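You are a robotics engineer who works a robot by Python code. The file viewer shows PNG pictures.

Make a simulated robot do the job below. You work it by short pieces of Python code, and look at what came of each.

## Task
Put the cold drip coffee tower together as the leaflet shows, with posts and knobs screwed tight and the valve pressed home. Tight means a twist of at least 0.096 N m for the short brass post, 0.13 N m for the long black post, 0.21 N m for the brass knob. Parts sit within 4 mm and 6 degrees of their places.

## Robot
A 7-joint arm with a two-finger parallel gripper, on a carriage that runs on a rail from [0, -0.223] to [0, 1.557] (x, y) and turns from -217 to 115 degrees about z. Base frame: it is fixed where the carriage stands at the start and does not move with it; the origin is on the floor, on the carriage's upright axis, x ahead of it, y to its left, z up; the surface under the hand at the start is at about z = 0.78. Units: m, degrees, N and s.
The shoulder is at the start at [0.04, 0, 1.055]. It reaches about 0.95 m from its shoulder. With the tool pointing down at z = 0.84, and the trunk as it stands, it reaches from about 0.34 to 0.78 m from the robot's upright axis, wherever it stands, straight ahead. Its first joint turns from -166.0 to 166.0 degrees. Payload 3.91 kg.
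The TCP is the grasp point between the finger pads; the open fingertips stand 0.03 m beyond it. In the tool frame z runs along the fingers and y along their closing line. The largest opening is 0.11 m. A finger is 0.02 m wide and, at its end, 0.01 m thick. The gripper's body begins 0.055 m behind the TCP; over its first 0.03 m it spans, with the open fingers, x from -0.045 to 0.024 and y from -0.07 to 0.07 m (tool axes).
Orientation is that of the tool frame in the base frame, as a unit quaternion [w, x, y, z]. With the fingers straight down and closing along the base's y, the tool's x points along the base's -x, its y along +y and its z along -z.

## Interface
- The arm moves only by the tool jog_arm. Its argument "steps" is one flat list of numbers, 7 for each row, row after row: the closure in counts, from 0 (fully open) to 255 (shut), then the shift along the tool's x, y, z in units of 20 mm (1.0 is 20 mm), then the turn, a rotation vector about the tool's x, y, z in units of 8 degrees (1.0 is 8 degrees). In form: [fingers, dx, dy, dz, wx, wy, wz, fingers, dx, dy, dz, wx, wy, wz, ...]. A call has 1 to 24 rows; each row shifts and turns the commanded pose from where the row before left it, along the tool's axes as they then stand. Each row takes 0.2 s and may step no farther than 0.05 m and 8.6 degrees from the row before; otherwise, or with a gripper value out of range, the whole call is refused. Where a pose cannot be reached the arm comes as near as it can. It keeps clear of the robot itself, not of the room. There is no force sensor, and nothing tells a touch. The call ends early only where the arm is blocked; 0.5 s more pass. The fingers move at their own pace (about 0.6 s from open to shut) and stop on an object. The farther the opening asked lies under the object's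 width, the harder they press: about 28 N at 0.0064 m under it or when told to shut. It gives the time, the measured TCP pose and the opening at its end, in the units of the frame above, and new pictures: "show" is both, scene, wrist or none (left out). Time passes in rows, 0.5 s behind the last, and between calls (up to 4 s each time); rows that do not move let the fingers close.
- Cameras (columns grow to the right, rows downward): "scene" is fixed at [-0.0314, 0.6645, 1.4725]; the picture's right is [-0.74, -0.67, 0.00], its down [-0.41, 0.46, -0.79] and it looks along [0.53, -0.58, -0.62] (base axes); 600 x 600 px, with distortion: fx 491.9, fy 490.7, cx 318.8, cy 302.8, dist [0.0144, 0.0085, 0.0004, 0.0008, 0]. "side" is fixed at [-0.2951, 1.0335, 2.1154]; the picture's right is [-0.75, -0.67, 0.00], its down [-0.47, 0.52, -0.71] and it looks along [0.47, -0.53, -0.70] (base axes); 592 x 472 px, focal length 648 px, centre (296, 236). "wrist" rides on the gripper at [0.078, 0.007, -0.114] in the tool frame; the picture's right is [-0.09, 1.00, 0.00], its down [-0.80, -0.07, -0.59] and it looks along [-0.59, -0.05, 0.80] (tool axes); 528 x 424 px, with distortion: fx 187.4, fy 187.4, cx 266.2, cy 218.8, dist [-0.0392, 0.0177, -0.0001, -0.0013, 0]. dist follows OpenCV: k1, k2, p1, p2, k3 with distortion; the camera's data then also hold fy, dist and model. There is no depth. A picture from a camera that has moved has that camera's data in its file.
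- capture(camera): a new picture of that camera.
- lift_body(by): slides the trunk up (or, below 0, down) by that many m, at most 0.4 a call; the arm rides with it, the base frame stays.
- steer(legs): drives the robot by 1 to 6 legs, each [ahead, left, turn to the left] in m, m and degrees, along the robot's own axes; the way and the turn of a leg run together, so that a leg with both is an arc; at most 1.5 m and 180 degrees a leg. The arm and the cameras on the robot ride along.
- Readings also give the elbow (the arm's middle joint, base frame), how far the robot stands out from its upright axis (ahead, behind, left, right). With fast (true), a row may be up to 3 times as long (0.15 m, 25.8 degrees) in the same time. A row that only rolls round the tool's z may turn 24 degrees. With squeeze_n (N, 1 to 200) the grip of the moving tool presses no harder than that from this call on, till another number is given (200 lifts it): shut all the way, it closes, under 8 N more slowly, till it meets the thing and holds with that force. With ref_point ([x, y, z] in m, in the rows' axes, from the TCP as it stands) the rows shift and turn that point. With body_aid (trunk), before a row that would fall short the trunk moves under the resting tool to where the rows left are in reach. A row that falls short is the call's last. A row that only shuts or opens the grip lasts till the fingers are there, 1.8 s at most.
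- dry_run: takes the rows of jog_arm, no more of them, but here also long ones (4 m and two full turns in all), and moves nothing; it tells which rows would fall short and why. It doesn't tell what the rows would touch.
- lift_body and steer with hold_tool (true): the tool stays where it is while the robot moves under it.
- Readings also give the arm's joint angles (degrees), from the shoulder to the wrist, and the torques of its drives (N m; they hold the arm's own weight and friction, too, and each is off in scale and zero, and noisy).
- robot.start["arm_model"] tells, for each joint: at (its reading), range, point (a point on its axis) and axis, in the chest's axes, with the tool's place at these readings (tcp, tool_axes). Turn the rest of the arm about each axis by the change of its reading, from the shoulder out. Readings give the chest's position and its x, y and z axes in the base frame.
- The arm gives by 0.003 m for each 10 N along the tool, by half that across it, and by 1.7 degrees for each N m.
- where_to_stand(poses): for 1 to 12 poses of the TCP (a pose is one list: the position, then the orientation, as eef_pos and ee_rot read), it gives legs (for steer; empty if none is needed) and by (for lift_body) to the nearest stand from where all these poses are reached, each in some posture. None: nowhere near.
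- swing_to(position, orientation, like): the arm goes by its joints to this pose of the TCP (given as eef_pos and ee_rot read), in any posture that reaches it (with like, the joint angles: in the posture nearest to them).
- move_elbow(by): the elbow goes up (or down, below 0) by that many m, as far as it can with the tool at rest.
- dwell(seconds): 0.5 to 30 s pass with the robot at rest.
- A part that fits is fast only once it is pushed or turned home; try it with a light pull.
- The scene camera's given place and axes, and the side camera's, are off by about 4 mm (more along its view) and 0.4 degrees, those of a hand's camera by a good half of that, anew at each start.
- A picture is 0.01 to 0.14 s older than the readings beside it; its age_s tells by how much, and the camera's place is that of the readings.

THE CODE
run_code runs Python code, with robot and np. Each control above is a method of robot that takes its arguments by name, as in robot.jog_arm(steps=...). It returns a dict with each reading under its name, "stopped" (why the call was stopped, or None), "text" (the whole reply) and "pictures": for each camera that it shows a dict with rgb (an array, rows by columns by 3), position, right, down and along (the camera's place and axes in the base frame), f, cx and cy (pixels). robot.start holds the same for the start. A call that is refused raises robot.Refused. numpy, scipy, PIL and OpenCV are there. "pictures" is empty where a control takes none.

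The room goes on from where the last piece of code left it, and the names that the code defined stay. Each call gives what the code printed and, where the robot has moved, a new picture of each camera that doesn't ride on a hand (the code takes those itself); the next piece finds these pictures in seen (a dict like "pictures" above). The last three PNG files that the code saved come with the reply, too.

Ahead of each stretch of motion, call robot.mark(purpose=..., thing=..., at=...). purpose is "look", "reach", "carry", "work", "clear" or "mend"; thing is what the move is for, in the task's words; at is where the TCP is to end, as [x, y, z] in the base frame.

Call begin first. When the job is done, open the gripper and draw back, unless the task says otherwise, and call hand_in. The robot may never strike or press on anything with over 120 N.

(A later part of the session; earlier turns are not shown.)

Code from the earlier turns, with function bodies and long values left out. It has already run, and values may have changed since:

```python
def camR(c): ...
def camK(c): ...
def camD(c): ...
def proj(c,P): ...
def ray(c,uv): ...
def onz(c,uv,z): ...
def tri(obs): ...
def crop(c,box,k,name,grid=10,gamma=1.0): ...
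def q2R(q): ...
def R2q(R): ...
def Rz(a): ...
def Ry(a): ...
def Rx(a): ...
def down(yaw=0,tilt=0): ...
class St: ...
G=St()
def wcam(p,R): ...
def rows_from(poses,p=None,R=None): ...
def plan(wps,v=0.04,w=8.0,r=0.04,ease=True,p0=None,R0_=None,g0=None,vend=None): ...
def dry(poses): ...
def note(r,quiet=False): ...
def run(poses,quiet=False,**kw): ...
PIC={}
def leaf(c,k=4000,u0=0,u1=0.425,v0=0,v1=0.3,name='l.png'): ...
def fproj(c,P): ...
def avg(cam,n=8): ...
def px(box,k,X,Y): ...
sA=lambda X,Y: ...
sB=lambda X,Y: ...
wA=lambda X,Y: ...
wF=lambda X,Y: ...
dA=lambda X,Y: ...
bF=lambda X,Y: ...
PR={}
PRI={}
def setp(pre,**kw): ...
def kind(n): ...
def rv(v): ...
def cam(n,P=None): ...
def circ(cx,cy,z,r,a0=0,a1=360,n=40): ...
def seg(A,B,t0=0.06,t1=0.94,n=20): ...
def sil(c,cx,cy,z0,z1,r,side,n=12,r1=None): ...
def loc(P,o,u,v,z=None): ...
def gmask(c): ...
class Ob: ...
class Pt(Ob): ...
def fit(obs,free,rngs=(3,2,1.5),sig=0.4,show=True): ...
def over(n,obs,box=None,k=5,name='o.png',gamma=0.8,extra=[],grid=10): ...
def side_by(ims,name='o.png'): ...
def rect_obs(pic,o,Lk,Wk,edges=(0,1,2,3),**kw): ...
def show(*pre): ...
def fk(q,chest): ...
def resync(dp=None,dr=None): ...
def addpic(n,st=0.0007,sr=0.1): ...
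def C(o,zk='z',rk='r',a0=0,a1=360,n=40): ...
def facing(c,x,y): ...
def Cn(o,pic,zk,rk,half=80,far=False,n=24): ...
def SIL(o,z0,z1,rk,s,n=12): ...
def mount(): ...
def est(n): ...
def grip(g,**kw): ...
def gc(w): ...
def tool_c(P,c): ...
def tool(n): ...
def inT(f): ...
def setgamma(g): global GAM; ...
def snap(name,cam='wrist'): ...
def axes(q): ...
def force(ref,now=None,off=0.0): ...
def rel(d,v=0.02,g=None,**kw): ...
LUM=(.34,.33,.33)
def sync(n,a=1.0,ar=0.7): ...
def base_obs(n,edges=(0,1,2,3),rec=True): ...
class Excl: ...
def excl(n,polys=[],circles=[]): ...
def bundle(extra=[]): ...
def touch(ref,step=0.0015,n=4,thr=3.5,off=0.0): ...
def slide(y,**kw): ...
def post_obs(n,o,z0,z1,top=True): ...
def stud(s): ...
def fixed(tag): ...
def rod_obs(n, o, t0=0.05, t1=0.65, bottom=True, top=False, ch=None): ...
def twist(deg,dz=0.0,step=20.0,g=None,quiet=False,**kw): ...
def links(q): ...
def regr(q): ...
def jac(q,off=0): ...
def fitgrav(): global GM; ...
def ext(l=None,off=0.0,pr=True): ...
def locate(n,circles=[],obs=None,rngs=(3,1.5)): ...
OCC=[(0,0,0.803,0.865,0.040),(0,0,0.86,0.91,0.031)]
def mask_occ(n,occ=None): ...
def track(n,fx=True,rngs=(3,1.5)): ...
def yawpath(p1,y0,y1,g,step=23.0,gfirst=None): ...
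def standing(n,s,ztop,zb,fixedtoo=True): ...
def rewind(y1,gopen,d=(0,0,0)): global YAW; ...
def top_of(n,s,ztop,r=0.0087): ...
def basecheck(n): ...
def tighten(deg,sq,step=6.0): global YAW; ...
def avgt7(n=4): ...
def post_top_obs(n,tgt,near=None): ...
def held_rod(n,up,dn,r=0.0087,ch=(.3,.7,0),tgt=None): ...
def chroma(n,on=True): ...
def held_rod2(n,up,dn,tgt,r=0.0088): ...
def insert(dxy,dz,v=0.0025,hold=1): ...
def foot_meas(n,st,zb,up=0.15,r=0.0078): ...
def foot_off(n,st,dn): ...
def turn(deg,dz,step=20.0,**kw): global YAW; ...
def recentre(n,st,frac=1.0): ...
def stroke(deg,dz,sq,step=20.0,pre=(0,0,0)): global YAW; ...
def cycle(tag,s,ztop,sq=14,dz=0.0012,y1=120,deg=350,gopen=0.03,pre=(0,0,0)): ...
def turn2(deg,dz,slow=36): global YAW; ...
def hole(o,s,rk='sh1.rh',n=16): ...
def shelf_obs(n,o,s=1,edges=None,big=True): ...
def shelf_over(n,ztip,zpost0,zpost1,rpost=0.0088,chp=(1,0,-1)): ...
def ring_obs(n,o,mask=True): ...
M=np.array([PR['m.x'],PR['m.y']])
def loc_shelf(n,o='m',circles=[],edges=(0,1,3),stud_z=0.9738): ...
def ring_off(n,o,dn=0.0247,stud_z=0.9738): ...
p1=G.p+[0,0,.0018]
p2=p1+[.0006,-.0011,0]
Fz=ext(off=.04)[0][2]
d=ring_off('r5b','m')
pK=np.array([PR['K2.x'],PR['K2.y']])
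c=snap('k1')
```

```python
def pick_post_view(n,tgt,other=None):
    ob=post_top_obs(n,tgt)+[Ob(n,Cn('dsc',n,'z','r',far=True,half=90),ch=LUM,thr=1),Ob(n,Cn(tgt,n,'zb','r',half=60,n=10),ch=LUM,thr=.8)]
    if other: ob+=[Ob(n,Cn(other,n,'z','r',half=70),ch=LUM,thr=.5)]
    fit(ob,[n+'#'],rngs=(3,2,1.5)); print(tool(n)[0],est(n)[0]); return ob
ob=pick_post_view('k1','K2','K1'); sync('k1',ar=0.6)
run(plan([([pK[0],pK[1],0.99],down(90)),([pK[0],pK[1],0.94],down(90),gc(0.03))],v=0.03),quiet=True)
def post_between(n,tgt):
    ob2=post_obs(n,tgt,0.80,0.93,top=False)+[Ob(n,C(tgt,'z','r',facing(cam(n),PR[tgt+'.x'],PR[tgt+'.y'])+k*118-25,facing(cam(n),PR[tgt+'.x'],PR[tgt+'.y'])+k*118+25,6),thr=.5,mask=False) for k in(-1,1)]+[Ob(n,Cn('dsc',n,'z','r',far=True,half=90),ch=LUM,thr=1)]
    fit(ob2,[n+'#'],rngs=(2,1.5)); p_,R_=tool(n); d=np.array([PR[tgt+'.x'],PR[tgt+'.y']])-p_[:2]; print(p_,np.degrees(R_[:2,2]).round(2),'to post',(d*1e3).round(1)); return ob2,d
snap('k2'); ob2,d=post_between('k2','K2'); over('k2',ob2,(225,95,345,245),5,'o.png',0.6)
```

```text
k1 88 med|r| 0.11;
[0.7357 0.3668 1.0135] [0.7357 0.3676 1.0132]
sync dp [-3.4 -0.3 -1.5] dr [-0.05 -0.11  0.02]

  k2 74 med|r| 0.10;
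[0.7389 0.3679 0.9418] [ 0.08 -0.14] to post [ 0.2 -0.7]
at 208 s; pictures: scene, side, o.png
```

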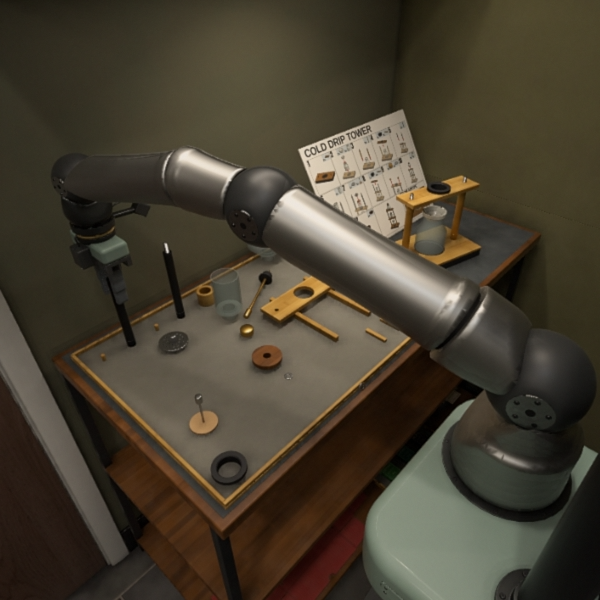

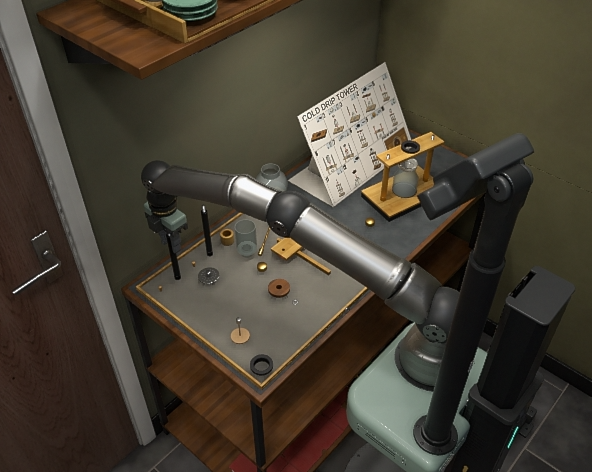

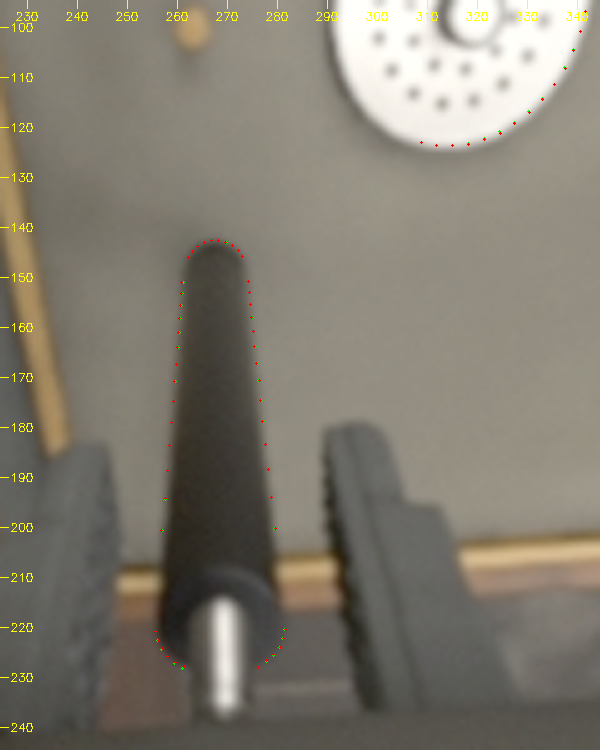

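```python
sync('k2',ar=0.4); run([(G.p+[d[0],d[1],0],G.R.copy(),gc(0.026))],quiet=True)
grip(255,squeeze_n=200); snap('k3'); assert 0.015<G.last['width']<0.02
DN=tool('k2')[0][2]-0.7875; sF=stud(-1); ZS=0.9738
robot.mark(purpose='carry',thing='long black post',at=[sF[0],sF[1],ZS+DN])
run(plan([(G.p+[0,0,0.045],None),([0.66,0.35,1.07],None),([0.56,0.22,1.17],down(100))],v=0.045,r=0.025),quiet=True)
slide(0.03)
run(plan([([sF[0],sF[1]+0.01,1.19],down(116)),([sF[0],sF[1],ZS+DN+0.04],None)],v=0.045,r=0.02))
c=snap('k4'); crop(c,(150,60,400,250),5,'o.png',20,0.8)
```

```text
sync dp [-0.2  0.7  1.8] dr [-0.14 -0.08  0.05]
t 208.9 p [0.7387 0.3669 0.9411] err mm [-0.4 -0.2 -0.7] rot err [ 0.14 -0.05 -0.1 ] w 0.0175 stop None
   q [-14.9, 63.8, -5.4, 39.2, 5.0, 77.1, -78.7] tau [-0.42, -35.81, -0.34, -9.65, -0.19, 0.1, -0.13] xy [-0.0043, 0.2036, -0.0] chest z 1.0536
t 213.2 p [0.5586 0.0427 1.1686] err mm [0. 0. 0.] rot err [ 0.09 -0.07  0.14] w 0.0175 stop None
   q [-5.4, 18.8, -4.9, 81.9, 1.6, 79.3, -99.7] tau [-0.49, -22.38, -0.11, -10.08, -0.01, 0.13, -0.08] xy [0.0002, 0.031, -0.3] chest z 1.0542
t 217.1 p [ 0.4559 -0.415   1.1671] err mm [ 0.1  1.1 -1. ] rot err [-0.06 -0.1  -0.17] w 0.0175 stop None
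   q [39.1, 35.0, -14.3, 57.6, 8.2, 88.3, -167.2] tau [-1.13, -28.99, -1.23, -9.73, -0.15, 0.12, -0.06] xy [0.0005, 0.0287, -0.3] chest z 1.0564
at 217 s; pictures: scene, side, o.png
```

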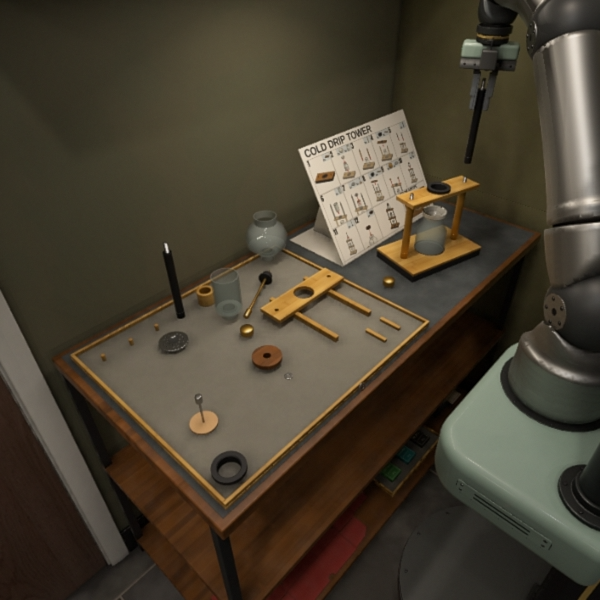

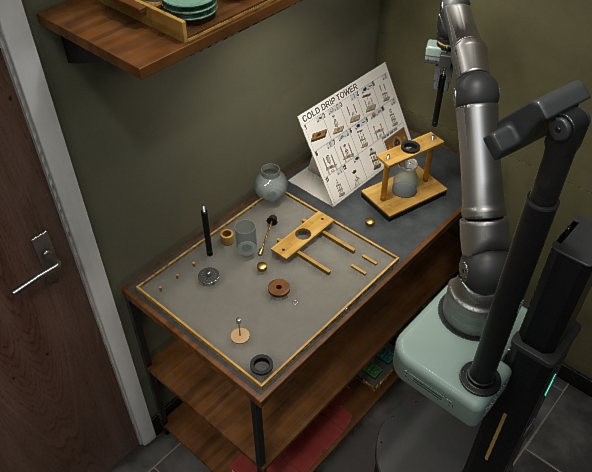

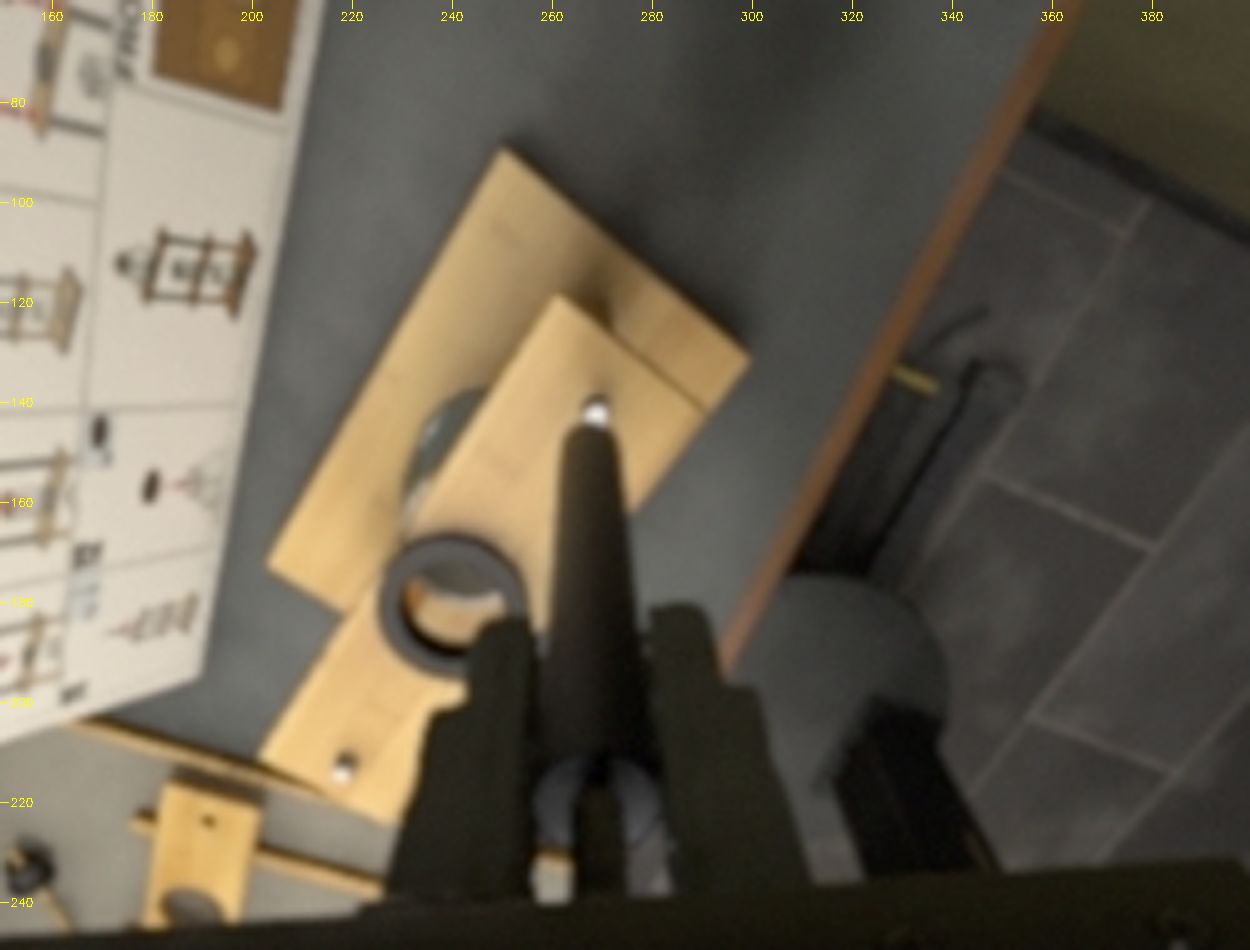

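```python
OCC+= [(0.954,0.964)]
def blob(n,uv,r=3):
    I=PIC[n]['fl'][...,2]; u,v=uv
    for it in range(4):
        ys,xs=np.mgrid[int(v)-r-1:int(v)+r+2,int(u)-r-1:int(u)+r+2]; w=I[ys,xs]*(np.hypot(xs-u,ys-v)<=r); w=np.maximum(w-0.45*w.max(),0); u,v=(w*xs).sum()/w.sum(),(w*ys).sum()/w.sum()
    return np.array([u,v])
def post_mask(n): excl(n,polys=[[(259,142),(277,142),(281,185),(256,185)]])
def tower_obs(n,o='m',ringz=0.972):
    m0=PIC[n]['m'].copy()
    ob=rect_obs(n,o,'sh1.L','sh1.W',ch=LUM,thr=2.5)
    if ringz: ob+=[Ob(n,(lambda a:lambda P,c:circ(P['R.x'],P['R.y'],ringz,.028,a-110,a+110,24))(facing(cam(n),*M)+180),ch=LUM,thr=2)]
    return ob
def base_vis(n):
    # base edges, with what stands on it masked, as a separate picture entry sharing the pose
    keep=PIC[n]['m'].copy(); mask_occ(n); mb=PIC[n]['m'].copy(); PIC[n]['m']=keep
    ob=base_obs(n,rec=False)
    for o in ob:
        def find(rng,o=o,f=Ob.find):
            k=PIC[n]['m']; PIC[n]['m']=mb; f(o,rng); PIC[n]['m']=k
        o.find=find
    return ob
setp('R',x=M[0],y=M[1]); setp('sF',x=sF[0],y=sF[1]); PRI['sF.x']=(sF[0],.0007); PRI['sF.y']=(sF[1],.0007)
post_mask('k4'); bv=base_vis('k4'); to=tower_obs('k4'); uv=blob('k4',(268.7,142.4)); print(uv)
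ps_=[Pt('k4',lambda P,c:np.array([[P['sF.x'],P['sF.y'],ZS]]),uv,w=2)]
fit(bv,['k4#'],rngs=(3,1.5),show=False)
fit(bv+to+ps_,['k4#','m.x','m.y','m.a','R.','sF.'],rngs=(2,1.5)); print(tool('k4')[0],est('k4')[0],sF)
def black_foot(n,dn,tgt,pr=True):
    p_,R_=tool(n); a=p_-R_[:,2]*(0.166-dn); b=p_+R_[:,2]*dn
    setp('h',x=a[0],y=a[1],z=a[2],xb=b[0],yb=b[1],zb=b[2],r=0.0088); PRI['h.x']=(a[0],0.0007);PRI['h.y']=(a[1],0.0007)
    ow=rod_obs(n,'h',0.02,0.5,ch=(1,0,0)); fit(ow,['h.x','h.y','h.xb','h.yb','h.r'],rngs=(3,2,1.5),show=False)
    foot=np.array([PR['h.xb'],PR['h.yb'],PR['h.zb']]); d=np.array(tgt[:2])-foot[:2]
    print(n,'r %.1f'%(PR['h.r']*1e3),'foot z %.4f'%foot[2],'in tool',(R_.T@(foot-p_)*1e3).round(1),'to target',(d*1e3).round(1)); return ow,d
ow,d=black_foot('k4',DN,[PR['sF.x'],PR['sF.y']])
side_by([over('k4',bv+to+ow,(195,80,310,235),6,None,0.8),crop(PIC['k3'],(245,130,295,240),7,None,10,0.6),crop(PIC['k4'],(245,130,295,240),7,None,10,0.6)])
```

```text
[268.8188 142.4401]
m.x=477.9(0.3) m.y=-332.6(0.3) m.a=-270.2(2.7) R.x=478.1(0.5) R.y=-332.2(0.9) sF.x=455.5(0.4) sF.y=-415.9(0.4)
  k4 90 med|r| 0.05;
[ 0.4573 -0.4158  1.1678] [ 0.4562 -0.4147  1.1669] [ 0.4558 -0.4161  0.8036]
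k4 r 8.9 foot z 1.0135 in tool [ -1.7  -0.  154.3] to target [-1.5 -1.5]
at 217 s; pictures: o.png
```

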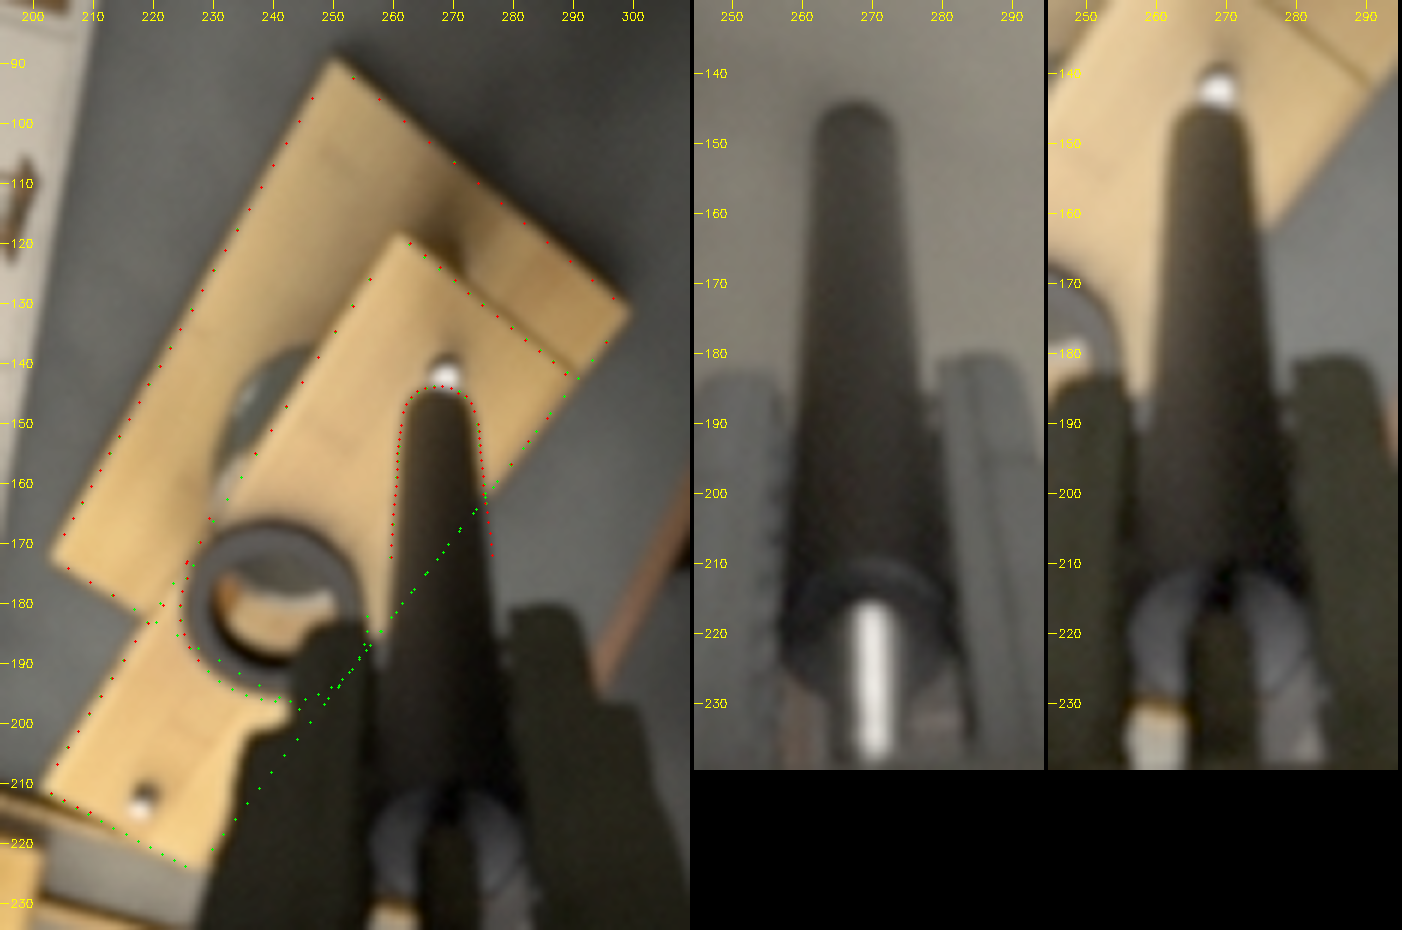

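```python
def hover_meas(n,tgt,dn):
    snap(n); post_mask(n); ob=base_vis(n)+tower_obs(n); fit(ob,[n+'#'],rngs=(3,1.5),show=False)
    print(n,'tool',tool(n)[0],'est',est(n)[0]); return black_foot(n,dn,tgt)[1]
TG=np.array([PR['sF.x'],PR['sF.y']]); z0=tool('k4')[0][2]-DN
run(plan([(G.p+[d[0],d[1],-0.02],None),(G.p+[d[0],d[1],ZS+0.003-z0],None)],v=0.012,r=0.005),quiet=True)
d=hover_meas('k5',TG,DN)
if np.linalg.norm(d)>0.0008:
    run([(G.p+[d[0],d[1],-0.0008],G.R.copy(),255)],quiet=True); d=hover_meas('k5b',TG,DN); n_='k5b'
else: n_='k5'
z0=tool(n_)[0][2]-DN
insert(d*0.8,z0-(ZS-0.002),v=0.0009,hold=0); ext(off=DN); d=hover_meas('k6',TG,DN)
```

```text
k5 tool [ 0.4567 -0.4177  1.1318] est [ 0.4552 -0.417   1.1316]
k5 r 8.8 foot z 0.9775 in tool [ -1.2   0.1 154.3] to target [-1.2  0.7]
k5b tool [ 0.4554 -0.4164  1.1311] est [ 0.4537 -0.4155  1.1294]
k5b r 8.8 foot z 0.9768 in tool [ -1.2   0.1 154.3] to target [ 0.3 -0.4]
t 220.4 p [ 0.4527 -0.4162  1.1244] err mm [-0.5  1.  -1.2] rot err [ 0.1  -0.06 -0.17] w 0.0175 stop None
   q [39.0, 34.8, -13.8, 64.5, 8.0, 81.6, -167.6] tau [-1.07, -28.76, -1.04, -9.44, -0.08, 0.2, -0.13] xy [0.0005, 0.0287, -0.3] chest z 1.0564
   Fext [ 0.2 -0.4 -0.8] t7 -0.061 d [-0.35 -0.55  0.11 -0.01 -0.03  0.14]
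k6 tool [ 0.4553 -0.4167  1.1263] est [ 0.4536 -0.4162  1.1244]
k6 r 8.8 foot z 0.9720 in tool [ -1.2   0.1 154.3] to target [ 0.4 -0.3]
at 220 s; pictures: scene, side
```

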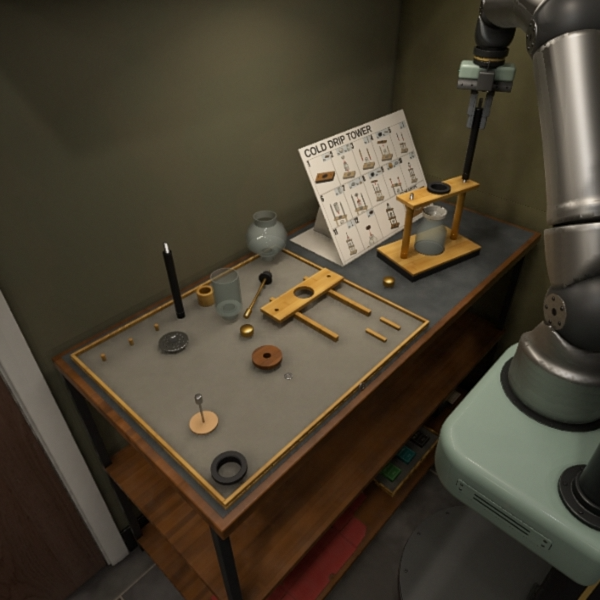

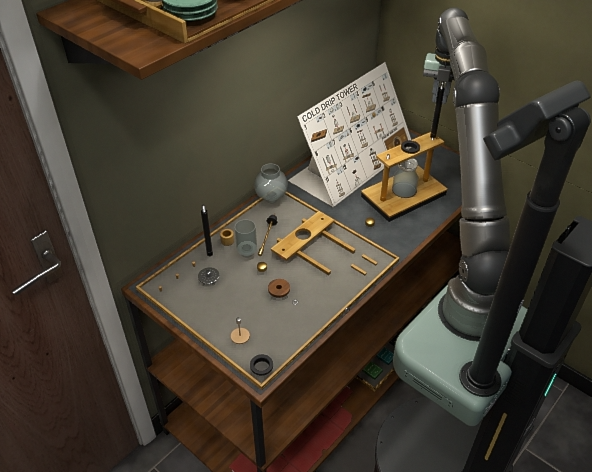

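```python
def seat(step=0.002,n=3,thr=2.0,off=0.0):
    for i in range(n):
        run([(G.p+[0,0,-step*(k+1)/2],G.R.copy(),G.g) for k in range(2)],quiet=True); Fz=ext(off=off)[0][2]
        if Fz>thr: return True
    return False
print(seat(0.0025,3,off=DN)); d=hover_meas('k7',TG,DN)
```

```text
Fext [0.6 0.4 1.5] t7 -0.041 d [ 1.2   0.78 -0.25  0.74 -0.18  0.  ]
   Fext [2.2 1.  5.3] t7 0.069 d [ 0.81  3.8  -1.15  1.83 -0.85  0.26]
True
k7 tool [ 0.4552 -0.4176  1.1248] est [ 0.454  -0.4162  1.1236]
k7 r 8.9 foot z 0.9705 in tool [ -0.9   0.1 154.3] to target [0.3 0.8]
at 222 s; pictures: scene, side
```

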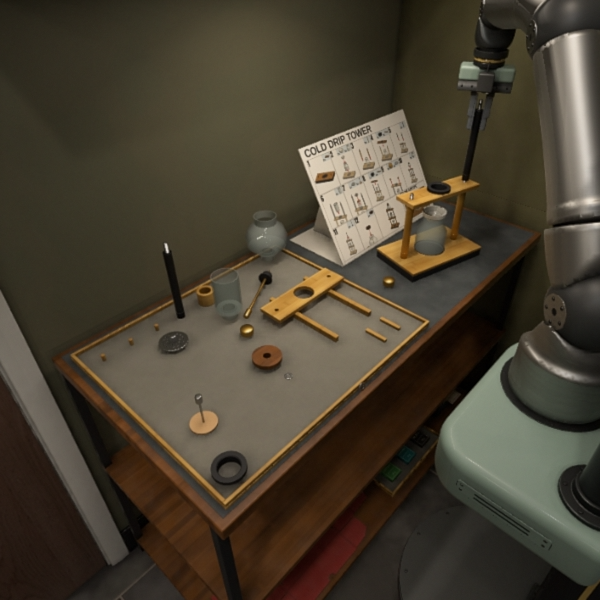

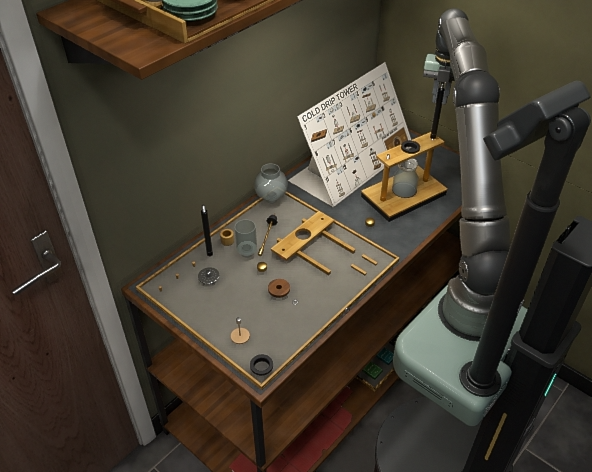

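```python
robot.mark(purpose='work',thing='long black post',at=[TG[0],TG[1],1.118]); YAW=116
def after_rewind(n,st,ztop):
    snap(n); post_mask(n); ob=base_vis(n)+tower_obs(n); fit(ob,[n+'#'],rngs=(3,1.5),show=False); p_,R_=tool(n)
    setp('t',x=st[0],y=st[1],z=ztop,r=0.0087); a=facing(cam(n),st[0],st[1])
    ot=[Ob(n,C('t','z','r',a+k*118-28,a+k*118+28,8),thr=.5,mask=False) for k in(-1,1)]; fit(ot,['t.z'],rngs=(2,1.5),show=False)
    d=np.r_[np.array(st[:2])-p_[:2],0]; print(n,'tool',p_,'TOP %.4f'%PR['t.z'],'recentre',(d[:2]*1e3).round(1)); return d,PR['t.z']
turn(345,0.0006,squeeze_n=14); rewind(112,0.03); d,z=after_rewind('k8',TG,1.135)
fixed('k8'); basecheck('k8')
side_by([crop(PIC['k8'],(230,125,310,245),5,None,10,0.6),crop(PIC['Sk8'],(450,90,495,195),7,None,10,0.6)])
```

```text
t 225.7 p [ 0.4545 -0.4164  1.1221] err mm [1.3 0.8 2.1] rot err [ 0.06 -0.15 -0.03] w 0.0175 stop None
   q [12.7, 54.1, -77.8, 65.0, 52.7, 95.2, 153.4] tau [-1.26, -26.45, -8.13, -4.92, -0.42, 0.22, -0.04] xy [0.0005, 0.0287, -0.3] chest z 1.056
   Fext [ 0.8 -1.   2.8] t7 0.028 d [-0.54  0.94  1.27  0.59 -0.38  0.15]
k8 tool [ 0.4562 -0.4173  1.1219] TOP 1.1352 recentre [-0.6  1.4]
k8 base 477.9 -333.7 -15.57
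at 230 s; pictures: scene, side, o.png
```

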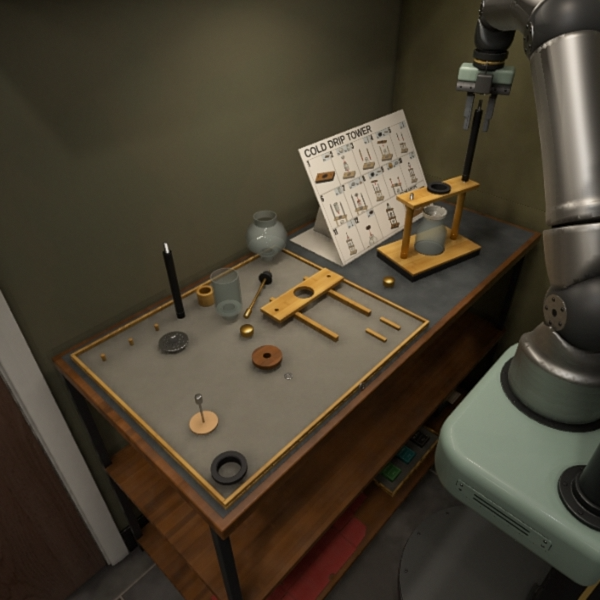

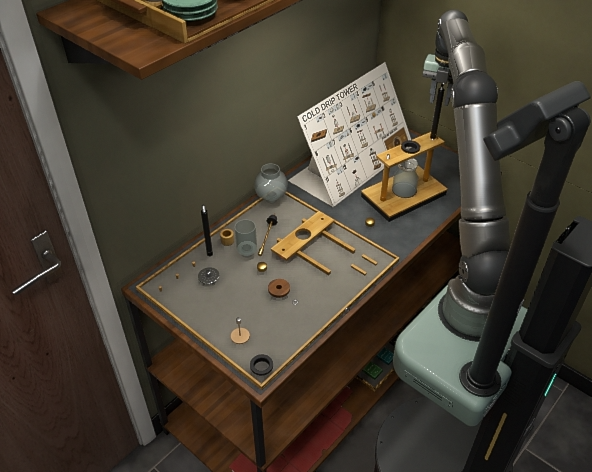

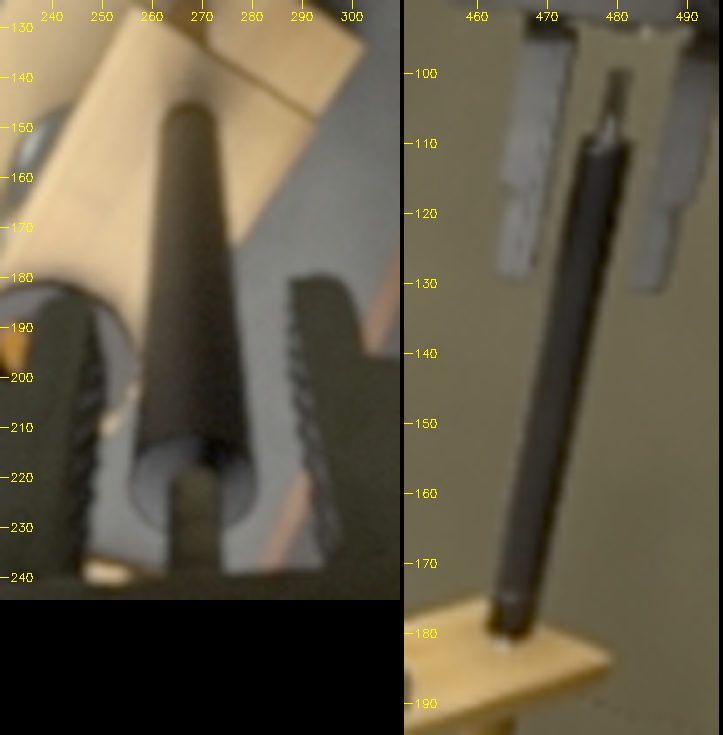

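```python
def run_down(tag,st,d,z,n,y1,sq=14,dz=0.0013,deg=348):
    for i in range(n):
        pre=d*0.6
        if np.linalg.norm(pre)>0.0006: run([(G.p+pre,G.R.copy(),G.g)],quiet=True)
        grip(255,squeeze_n=sq,quiet=True); t7=turn(deg,dz)
        rewind(y1,0.03); d,z=after_rewind(f'{tag}{i}',st,z-0.0013)
    return d,z
d,z=run_down('k9',TG,d,z,3,112)
```

```text
t 235.7 p [ 0.4541 -0.4152  1.12  ] err mm [1.2 1.2 1.3] rot err [-0.01 -0.26  0.05] w 0.0177 stop None
   q [12.1, 55.4, -80.2, 65.6, 54.8, 96.0, 159.2] tau [-0.63, -26.83, -7.79, -4.65, -0.12, 0.01, -0.12] xy [0.0005, 0.0287, -0.3] chest z 1.0552
   Fext [-0.3 -0.2  3.3] t7 -0.051 d [ 0.09  0.62  1.91  0.57 -0.08 -0.06]
k90 tool [ 0.4551 -0.416   1.1191] TOP 1.1331 recentre [0.5 0.1]
t 245.3 p [ 0.4541 -0.4145  1.1174] err mm [1.2 1.9 0. ] rot err [-0.05 -0.1   0.05] w 0.0174 stop None
   q [12.0, 55.5, -80.0, 65.9, 54.7, 95.6, 159.2] tau [-0.24, -28.59, -8.39, -5.5, 0.28, 0.04, -0.09] xy [0.0005, 0.0287, -0.3] chest z 1.0542
   Fext [-1.5 -0.2  0.1] t7 -0.021 d [ 0.48 -0.98  1.34 -0.3   0.32 -0.03]
k91 tool [ 0.4535 -0.4157  1.1185] TOP 1.1323 recentre [ 2.1 -0.2]
t 255.3 p [ 0.4545 -0.4146  1.1168] err mm [0.4 1.9 0.7] rot err [-0.21 -0.15  0.21] w 0.0177 stop None
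   q [11.9, 55.5, -79.8, 66.2, 54.6, 95.1, 159.1] tau [-1.29, -26.47, -7.54, -5.47, 0.12, 0.08, -0.1] xy [0.0005, 0.0287, -0.3] chest z 1.0565
   Fext [-1.7 -0.6  3. ] t7 -0.032 d [-0.57  0.96  2.2  -0.25  0.16  0.01]
k92 tool [ 0.456  -0.4145  1.1181] TOP 1.1320 recentre [-0.5 -1.4]
at 260 s; pictures: scene, side
```

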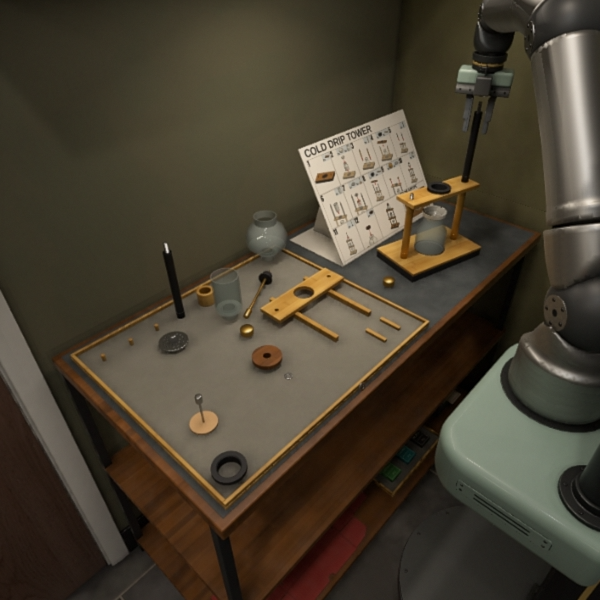

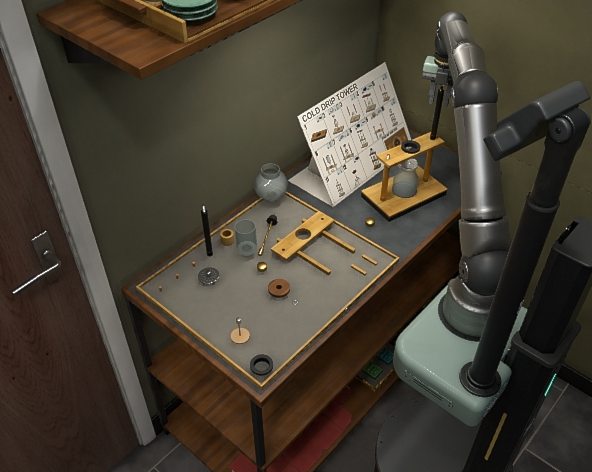

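```python
run([(G.p+d*0.6,G.R.copy(),G.g)],quiet=True); grip(255,squeeze_n=200,quiet=True)
t7=turn2(220,0.0006)
if t7<0.08: t7=turn2(125,0.0004)
if t7>0.06: avgt7(3)
fixed('k10'); basecheck('k10'); side_by([crop(PIC[n],(452,160,482,192),14,None,10,0.6) for n in('Sk8','Sk10')])
```

```text
t 264.2 p [ 0.4535 -0.4166  1.1172] err mm [-0.3  0.7  1.7] rot err [-0.16  0.03  0.34] w 0.0173 stop None
   q [17.3, 45.0, -58.1, 65.9, 36.9, 86.9, 39.3] tau [-1.09, -27.09, -6.63, -6.73, 0.14, 0.01, 0.14] xy [0.0005, 0.0287, -0.3] chest z 1.0552
   Fext [-0.5 -0.1  1.2] t7 0.208 d [-0.37 -0.    0.39  0.82  0.22 -0.11]
   t7s [0.1  0.05 0.1 ] mean 0.082 yaw err 0.27
k10 base 478.0 -333.7 -15.50
at 266 s; pictures: scene, side, o.png
```

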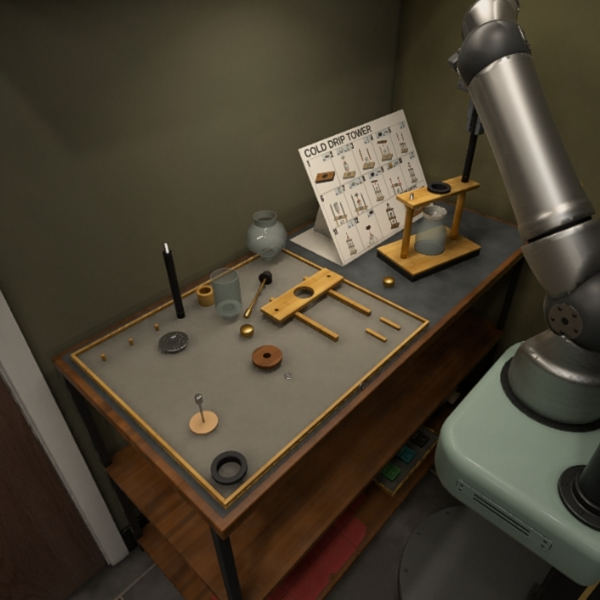

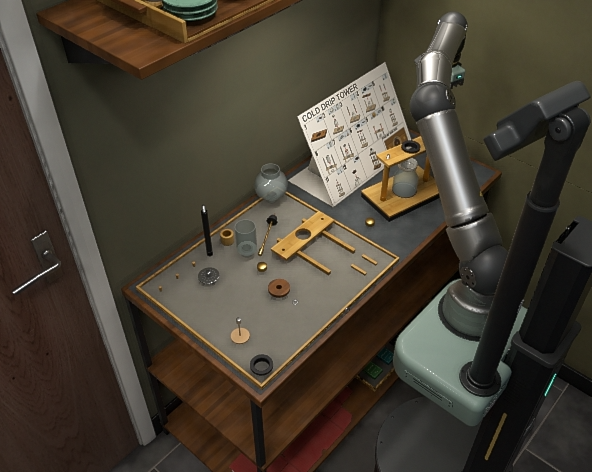

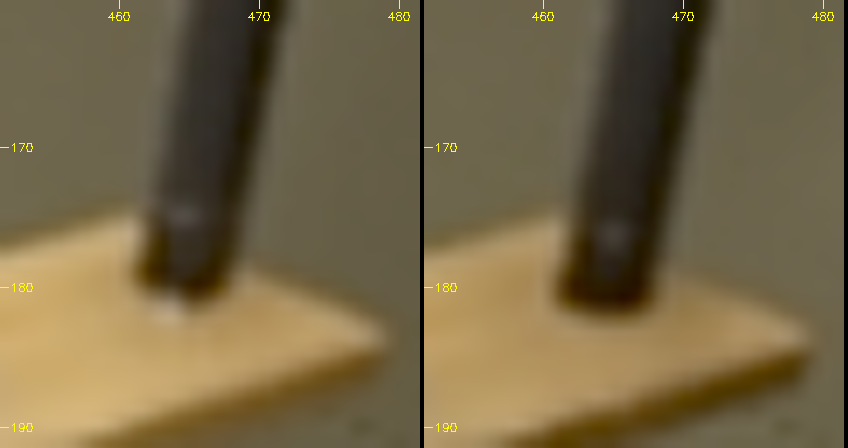

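```python
t7=tighten(80,200,step=8); avgt7(2); fixed('k11'); basecheck('k11'); side_by([crop(PIC[n],(452,160,482,192),14,None,10,0.6) for n in('Sk10','Sk11')])
```

```text
t 268.0 p [ 0.4544 -0.4163  1.1142] err mm [ 0.6  1.  -1.3] rot err [-0.02 -0.34  0.43] w 0.0175 stop None
   q [13.4, 51.8, -72.6, 65.8, 48.8, 92.1, 113.6] tau [-1.0, -25.95, -7.21, -4.9, -0.1, 0.12, 0.12] xy [0.0005, 0.0287, -0.3] chest z 1.056
   Fext [ 0.1 -0.6  4.1] t7 0.188 d [-0.28  1.29  1.69  1.25 -0.06  0.02]
   t7s [0.19 0.13] mean 0.158 yaw err 0.20
k11 base 478.0 -333.6 -15.54
at 269 s; pictures: scene, side, o.png
```

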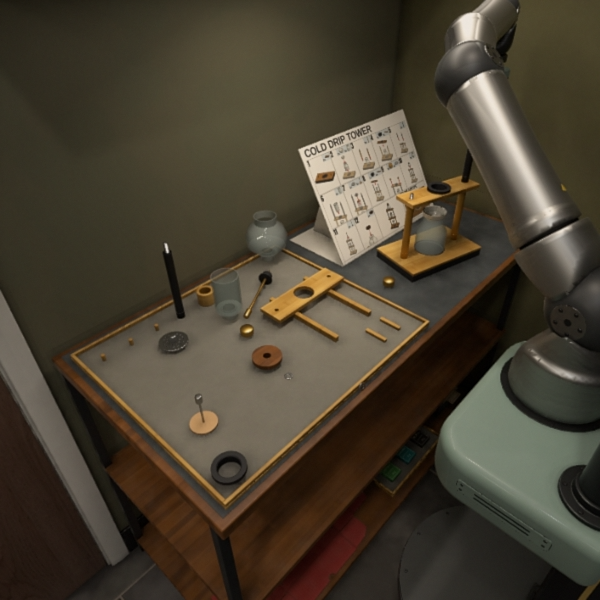

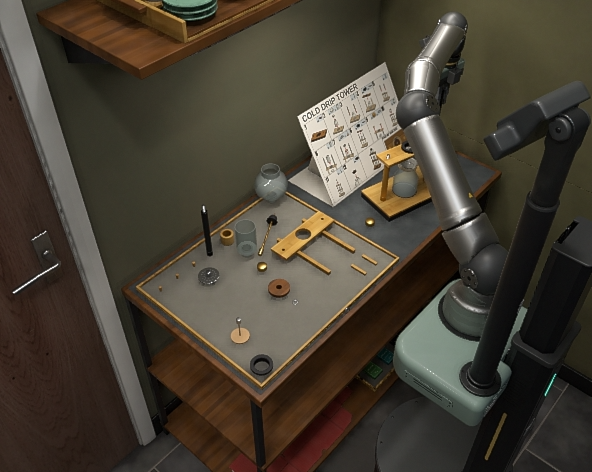

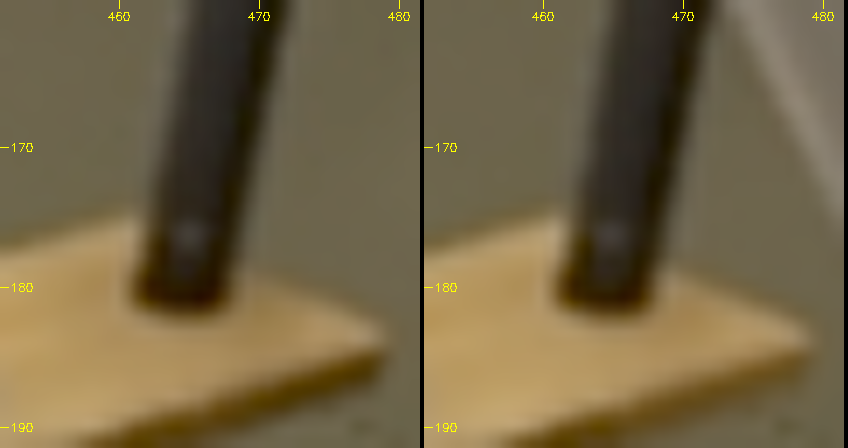

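```python
robot.mark(purpose='clear',thing='long black post',at=[TG[0],TG[1],1.20])
grip(gc(0.036),quiet=True); OCC.append((0,-0.085,0.964,1.15,0.009))
run(plan([(G.p+[0,0,0.095],down(-172)),([0.56,-0.10,1.15],down(-85))],v=0.045,w=8.4,r=0.02),quiet=True)
pK=np.array([PR['K1.x'],PR['K1.y']]); robot.mark(purpose='reach',thing='long black post',at=[pK[0],pK[1],0.94])
slide(0.14)
run(plan([([0.71,pK[1]-0.01,1.06],down(-5)),([pK[0],pK[1],1.015],down(0))],v=0.045,w=8.4,r=0.03))
c=snap('j1'); ob=pick_post_view('j1','K1'); over('j1',ob,(100,0,400,245),4,'o.png',0.7)
```

```text
t 274.5 p [0.5612 0.0139 1.1494] err mm [0. 0. 0.] rot err [0.   0.   0.11] w 0.0356 stop None
   q [-25.8, 32.6, -60.9, 80.7, 28.3, 82.8, 50.2] tau [-1.39, -21.58, -5.71, -8.27, -0.1, 0.16, -0.1] xy [0.002, 0.1414, -0.4] chest z 1.0552
t 278.4 p [0.7388 0.2465 1.0142] err mm [-0.2 -1.2 -0.8] rot err [-0.23  0.    0.23] w 0.0356 stop None
   q [-18.8, 61.2, -32.5, 37.5, 28.0, 86.1, -0.6] tau [-0.77, -35.87, -3.43, -8.32, -0.17, 0.08, -0.16] xy [0.002, 0.1419, -0.4] chest z 1.0557

  j1 65 med|r| 0.13;
[0.7375 0.2484 1.0148] [0.7388 0.2474 1.0143]
at 278 s; pictures: scene, side, o.png
```

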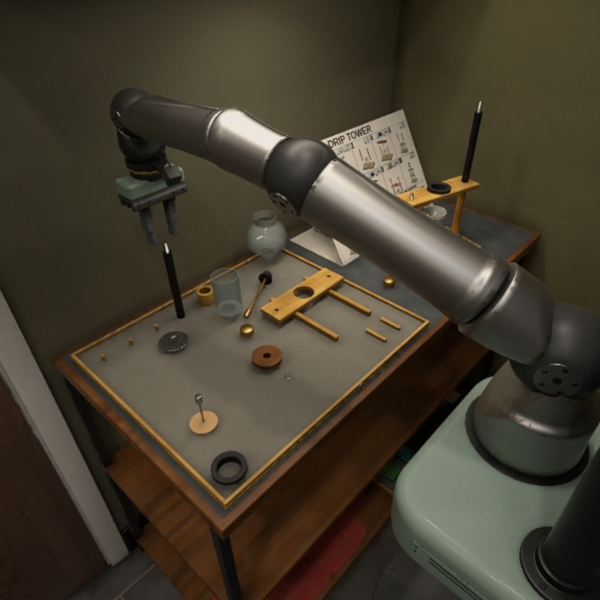

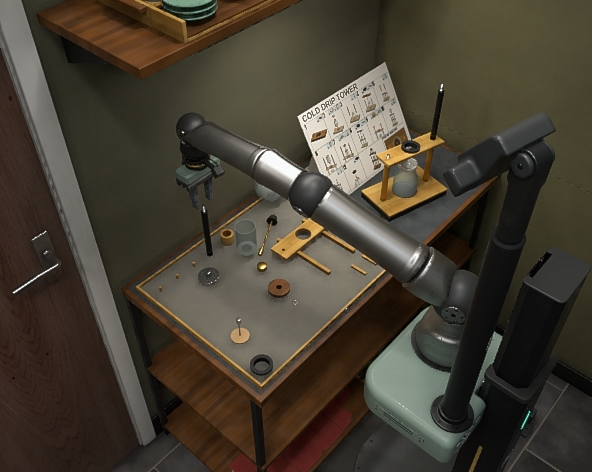

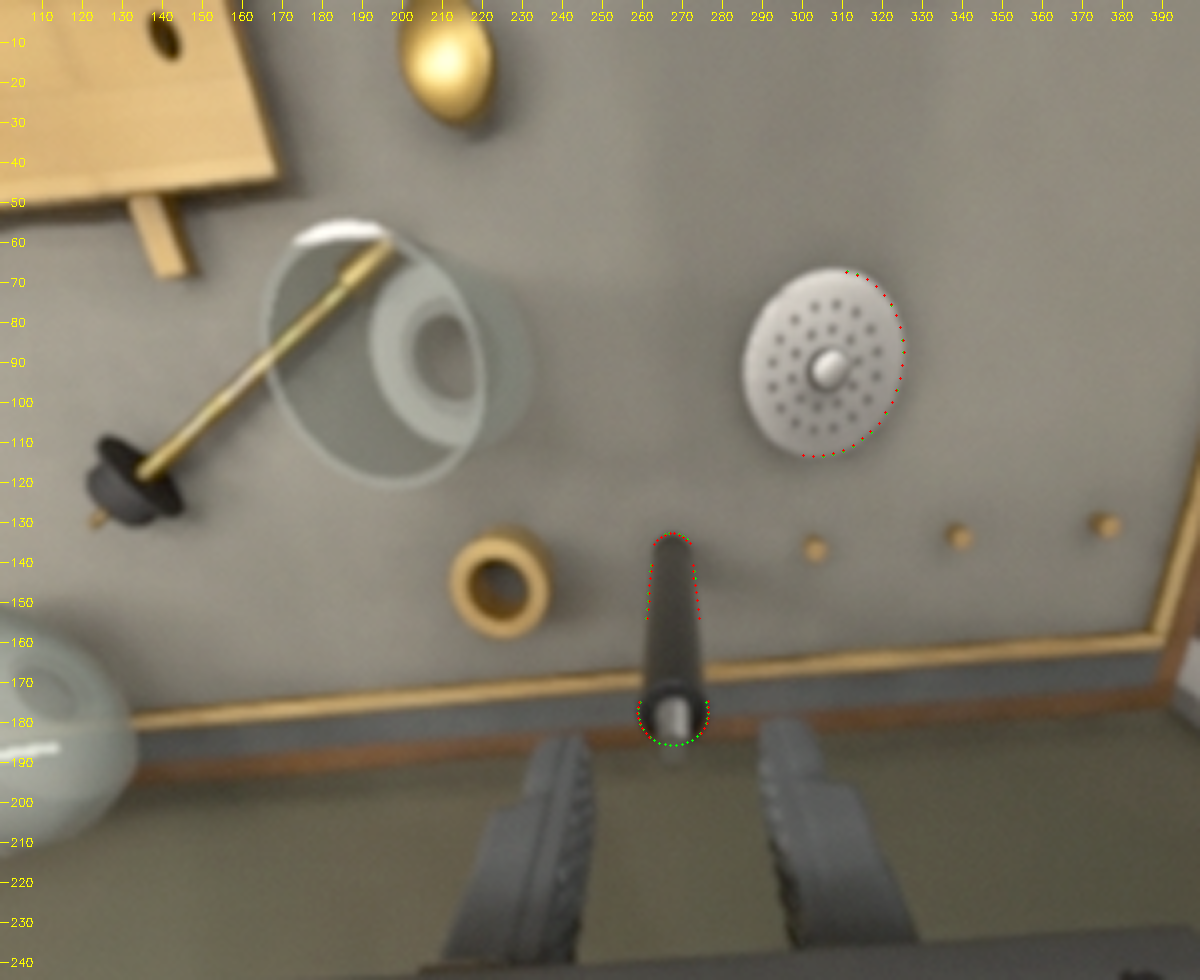

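```python
sync('j1',ar=0.6)
run(plan([([pK[0],pK[1],0.99],down(0)),([pK[0],pK[1],0.94],down(0),gc(0.03))],v=0.03),quiet=True)
snap('j2'); ob2,d=post_between('j2','K1'); sync('j2',ar=0.4)
if np.linalg.norm(d)>0.0008: run([(G.p+[d[0]*.7,d[1]*.7,0],G.R.copy(),gc(0.026))],quiet=True)
grip(255,squeeze_n=200); snap('j3'); assert 0.015<G.last['width']<0.02
DN=tool('j2')[0][2]-0.7875; sN=stud(1)
robot.mark(purpose='carry',thing='long black post',at=[sN[0],sN[1],ZS+DN])
run(plan([(G.p+[0,0,0.045],None),([0.715,0.235,1.08],down(15)),([0.58,0.02,1.19],down(70)),([sN[0],sN[1]+0.005,1.19],down(114)),([sN[0],sN[1],ZS+DN+0.04],None)],v=0.045,w=8.4,r=0.02))
c=snap('j4'); crop(c,(150,0,400,250),4,'o.png',20,0.8)
```

```text
sync dp [-1.5  0.7 -0.2] dr [-0.21  0.11  0.08]

  j2 74 med|r| 0.11;
[0.739  0.2475 0.9403] [0.07 0.18] to post [-0.   0.2]
sync dp [ 0.  -0.2  0.3] dr [ 0.18 -0.07  0.09]
t 280.5 p [0.7396 0.2467 0.9396] err mm [ 0.6 -0.8 -0.7] rot err [ 0.04 -0.2   0.19] w 0.017 stop None
   q [-20.0, 63.5, -30.9, 45.3, 28.3, 76.3, -2.5] tau [-1.31, -34.83, -4.02, -9.02, -0.08, 0.13, -0.01] xy [0.002, 0.1419, -0.4] chest z 1.0557
t 285.0 p [ 0.5018 -0.2538  1.1668] err mm [ 1.  -1.7  0.2] rot err [-0.06 -0.1  -0.08] w 0.017 stop None
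   q [28.8, 35.7, -21.9, 57.8, 12.7, 88.5, -161.4] tau [-0.95, -29.56, -1.96, -9.23, -0.15, 0.05, 0.01] xy [0.002, 0.1419, -0.4] chest z 1.0553
at 285 s; pictures: scene, side, o.png
```

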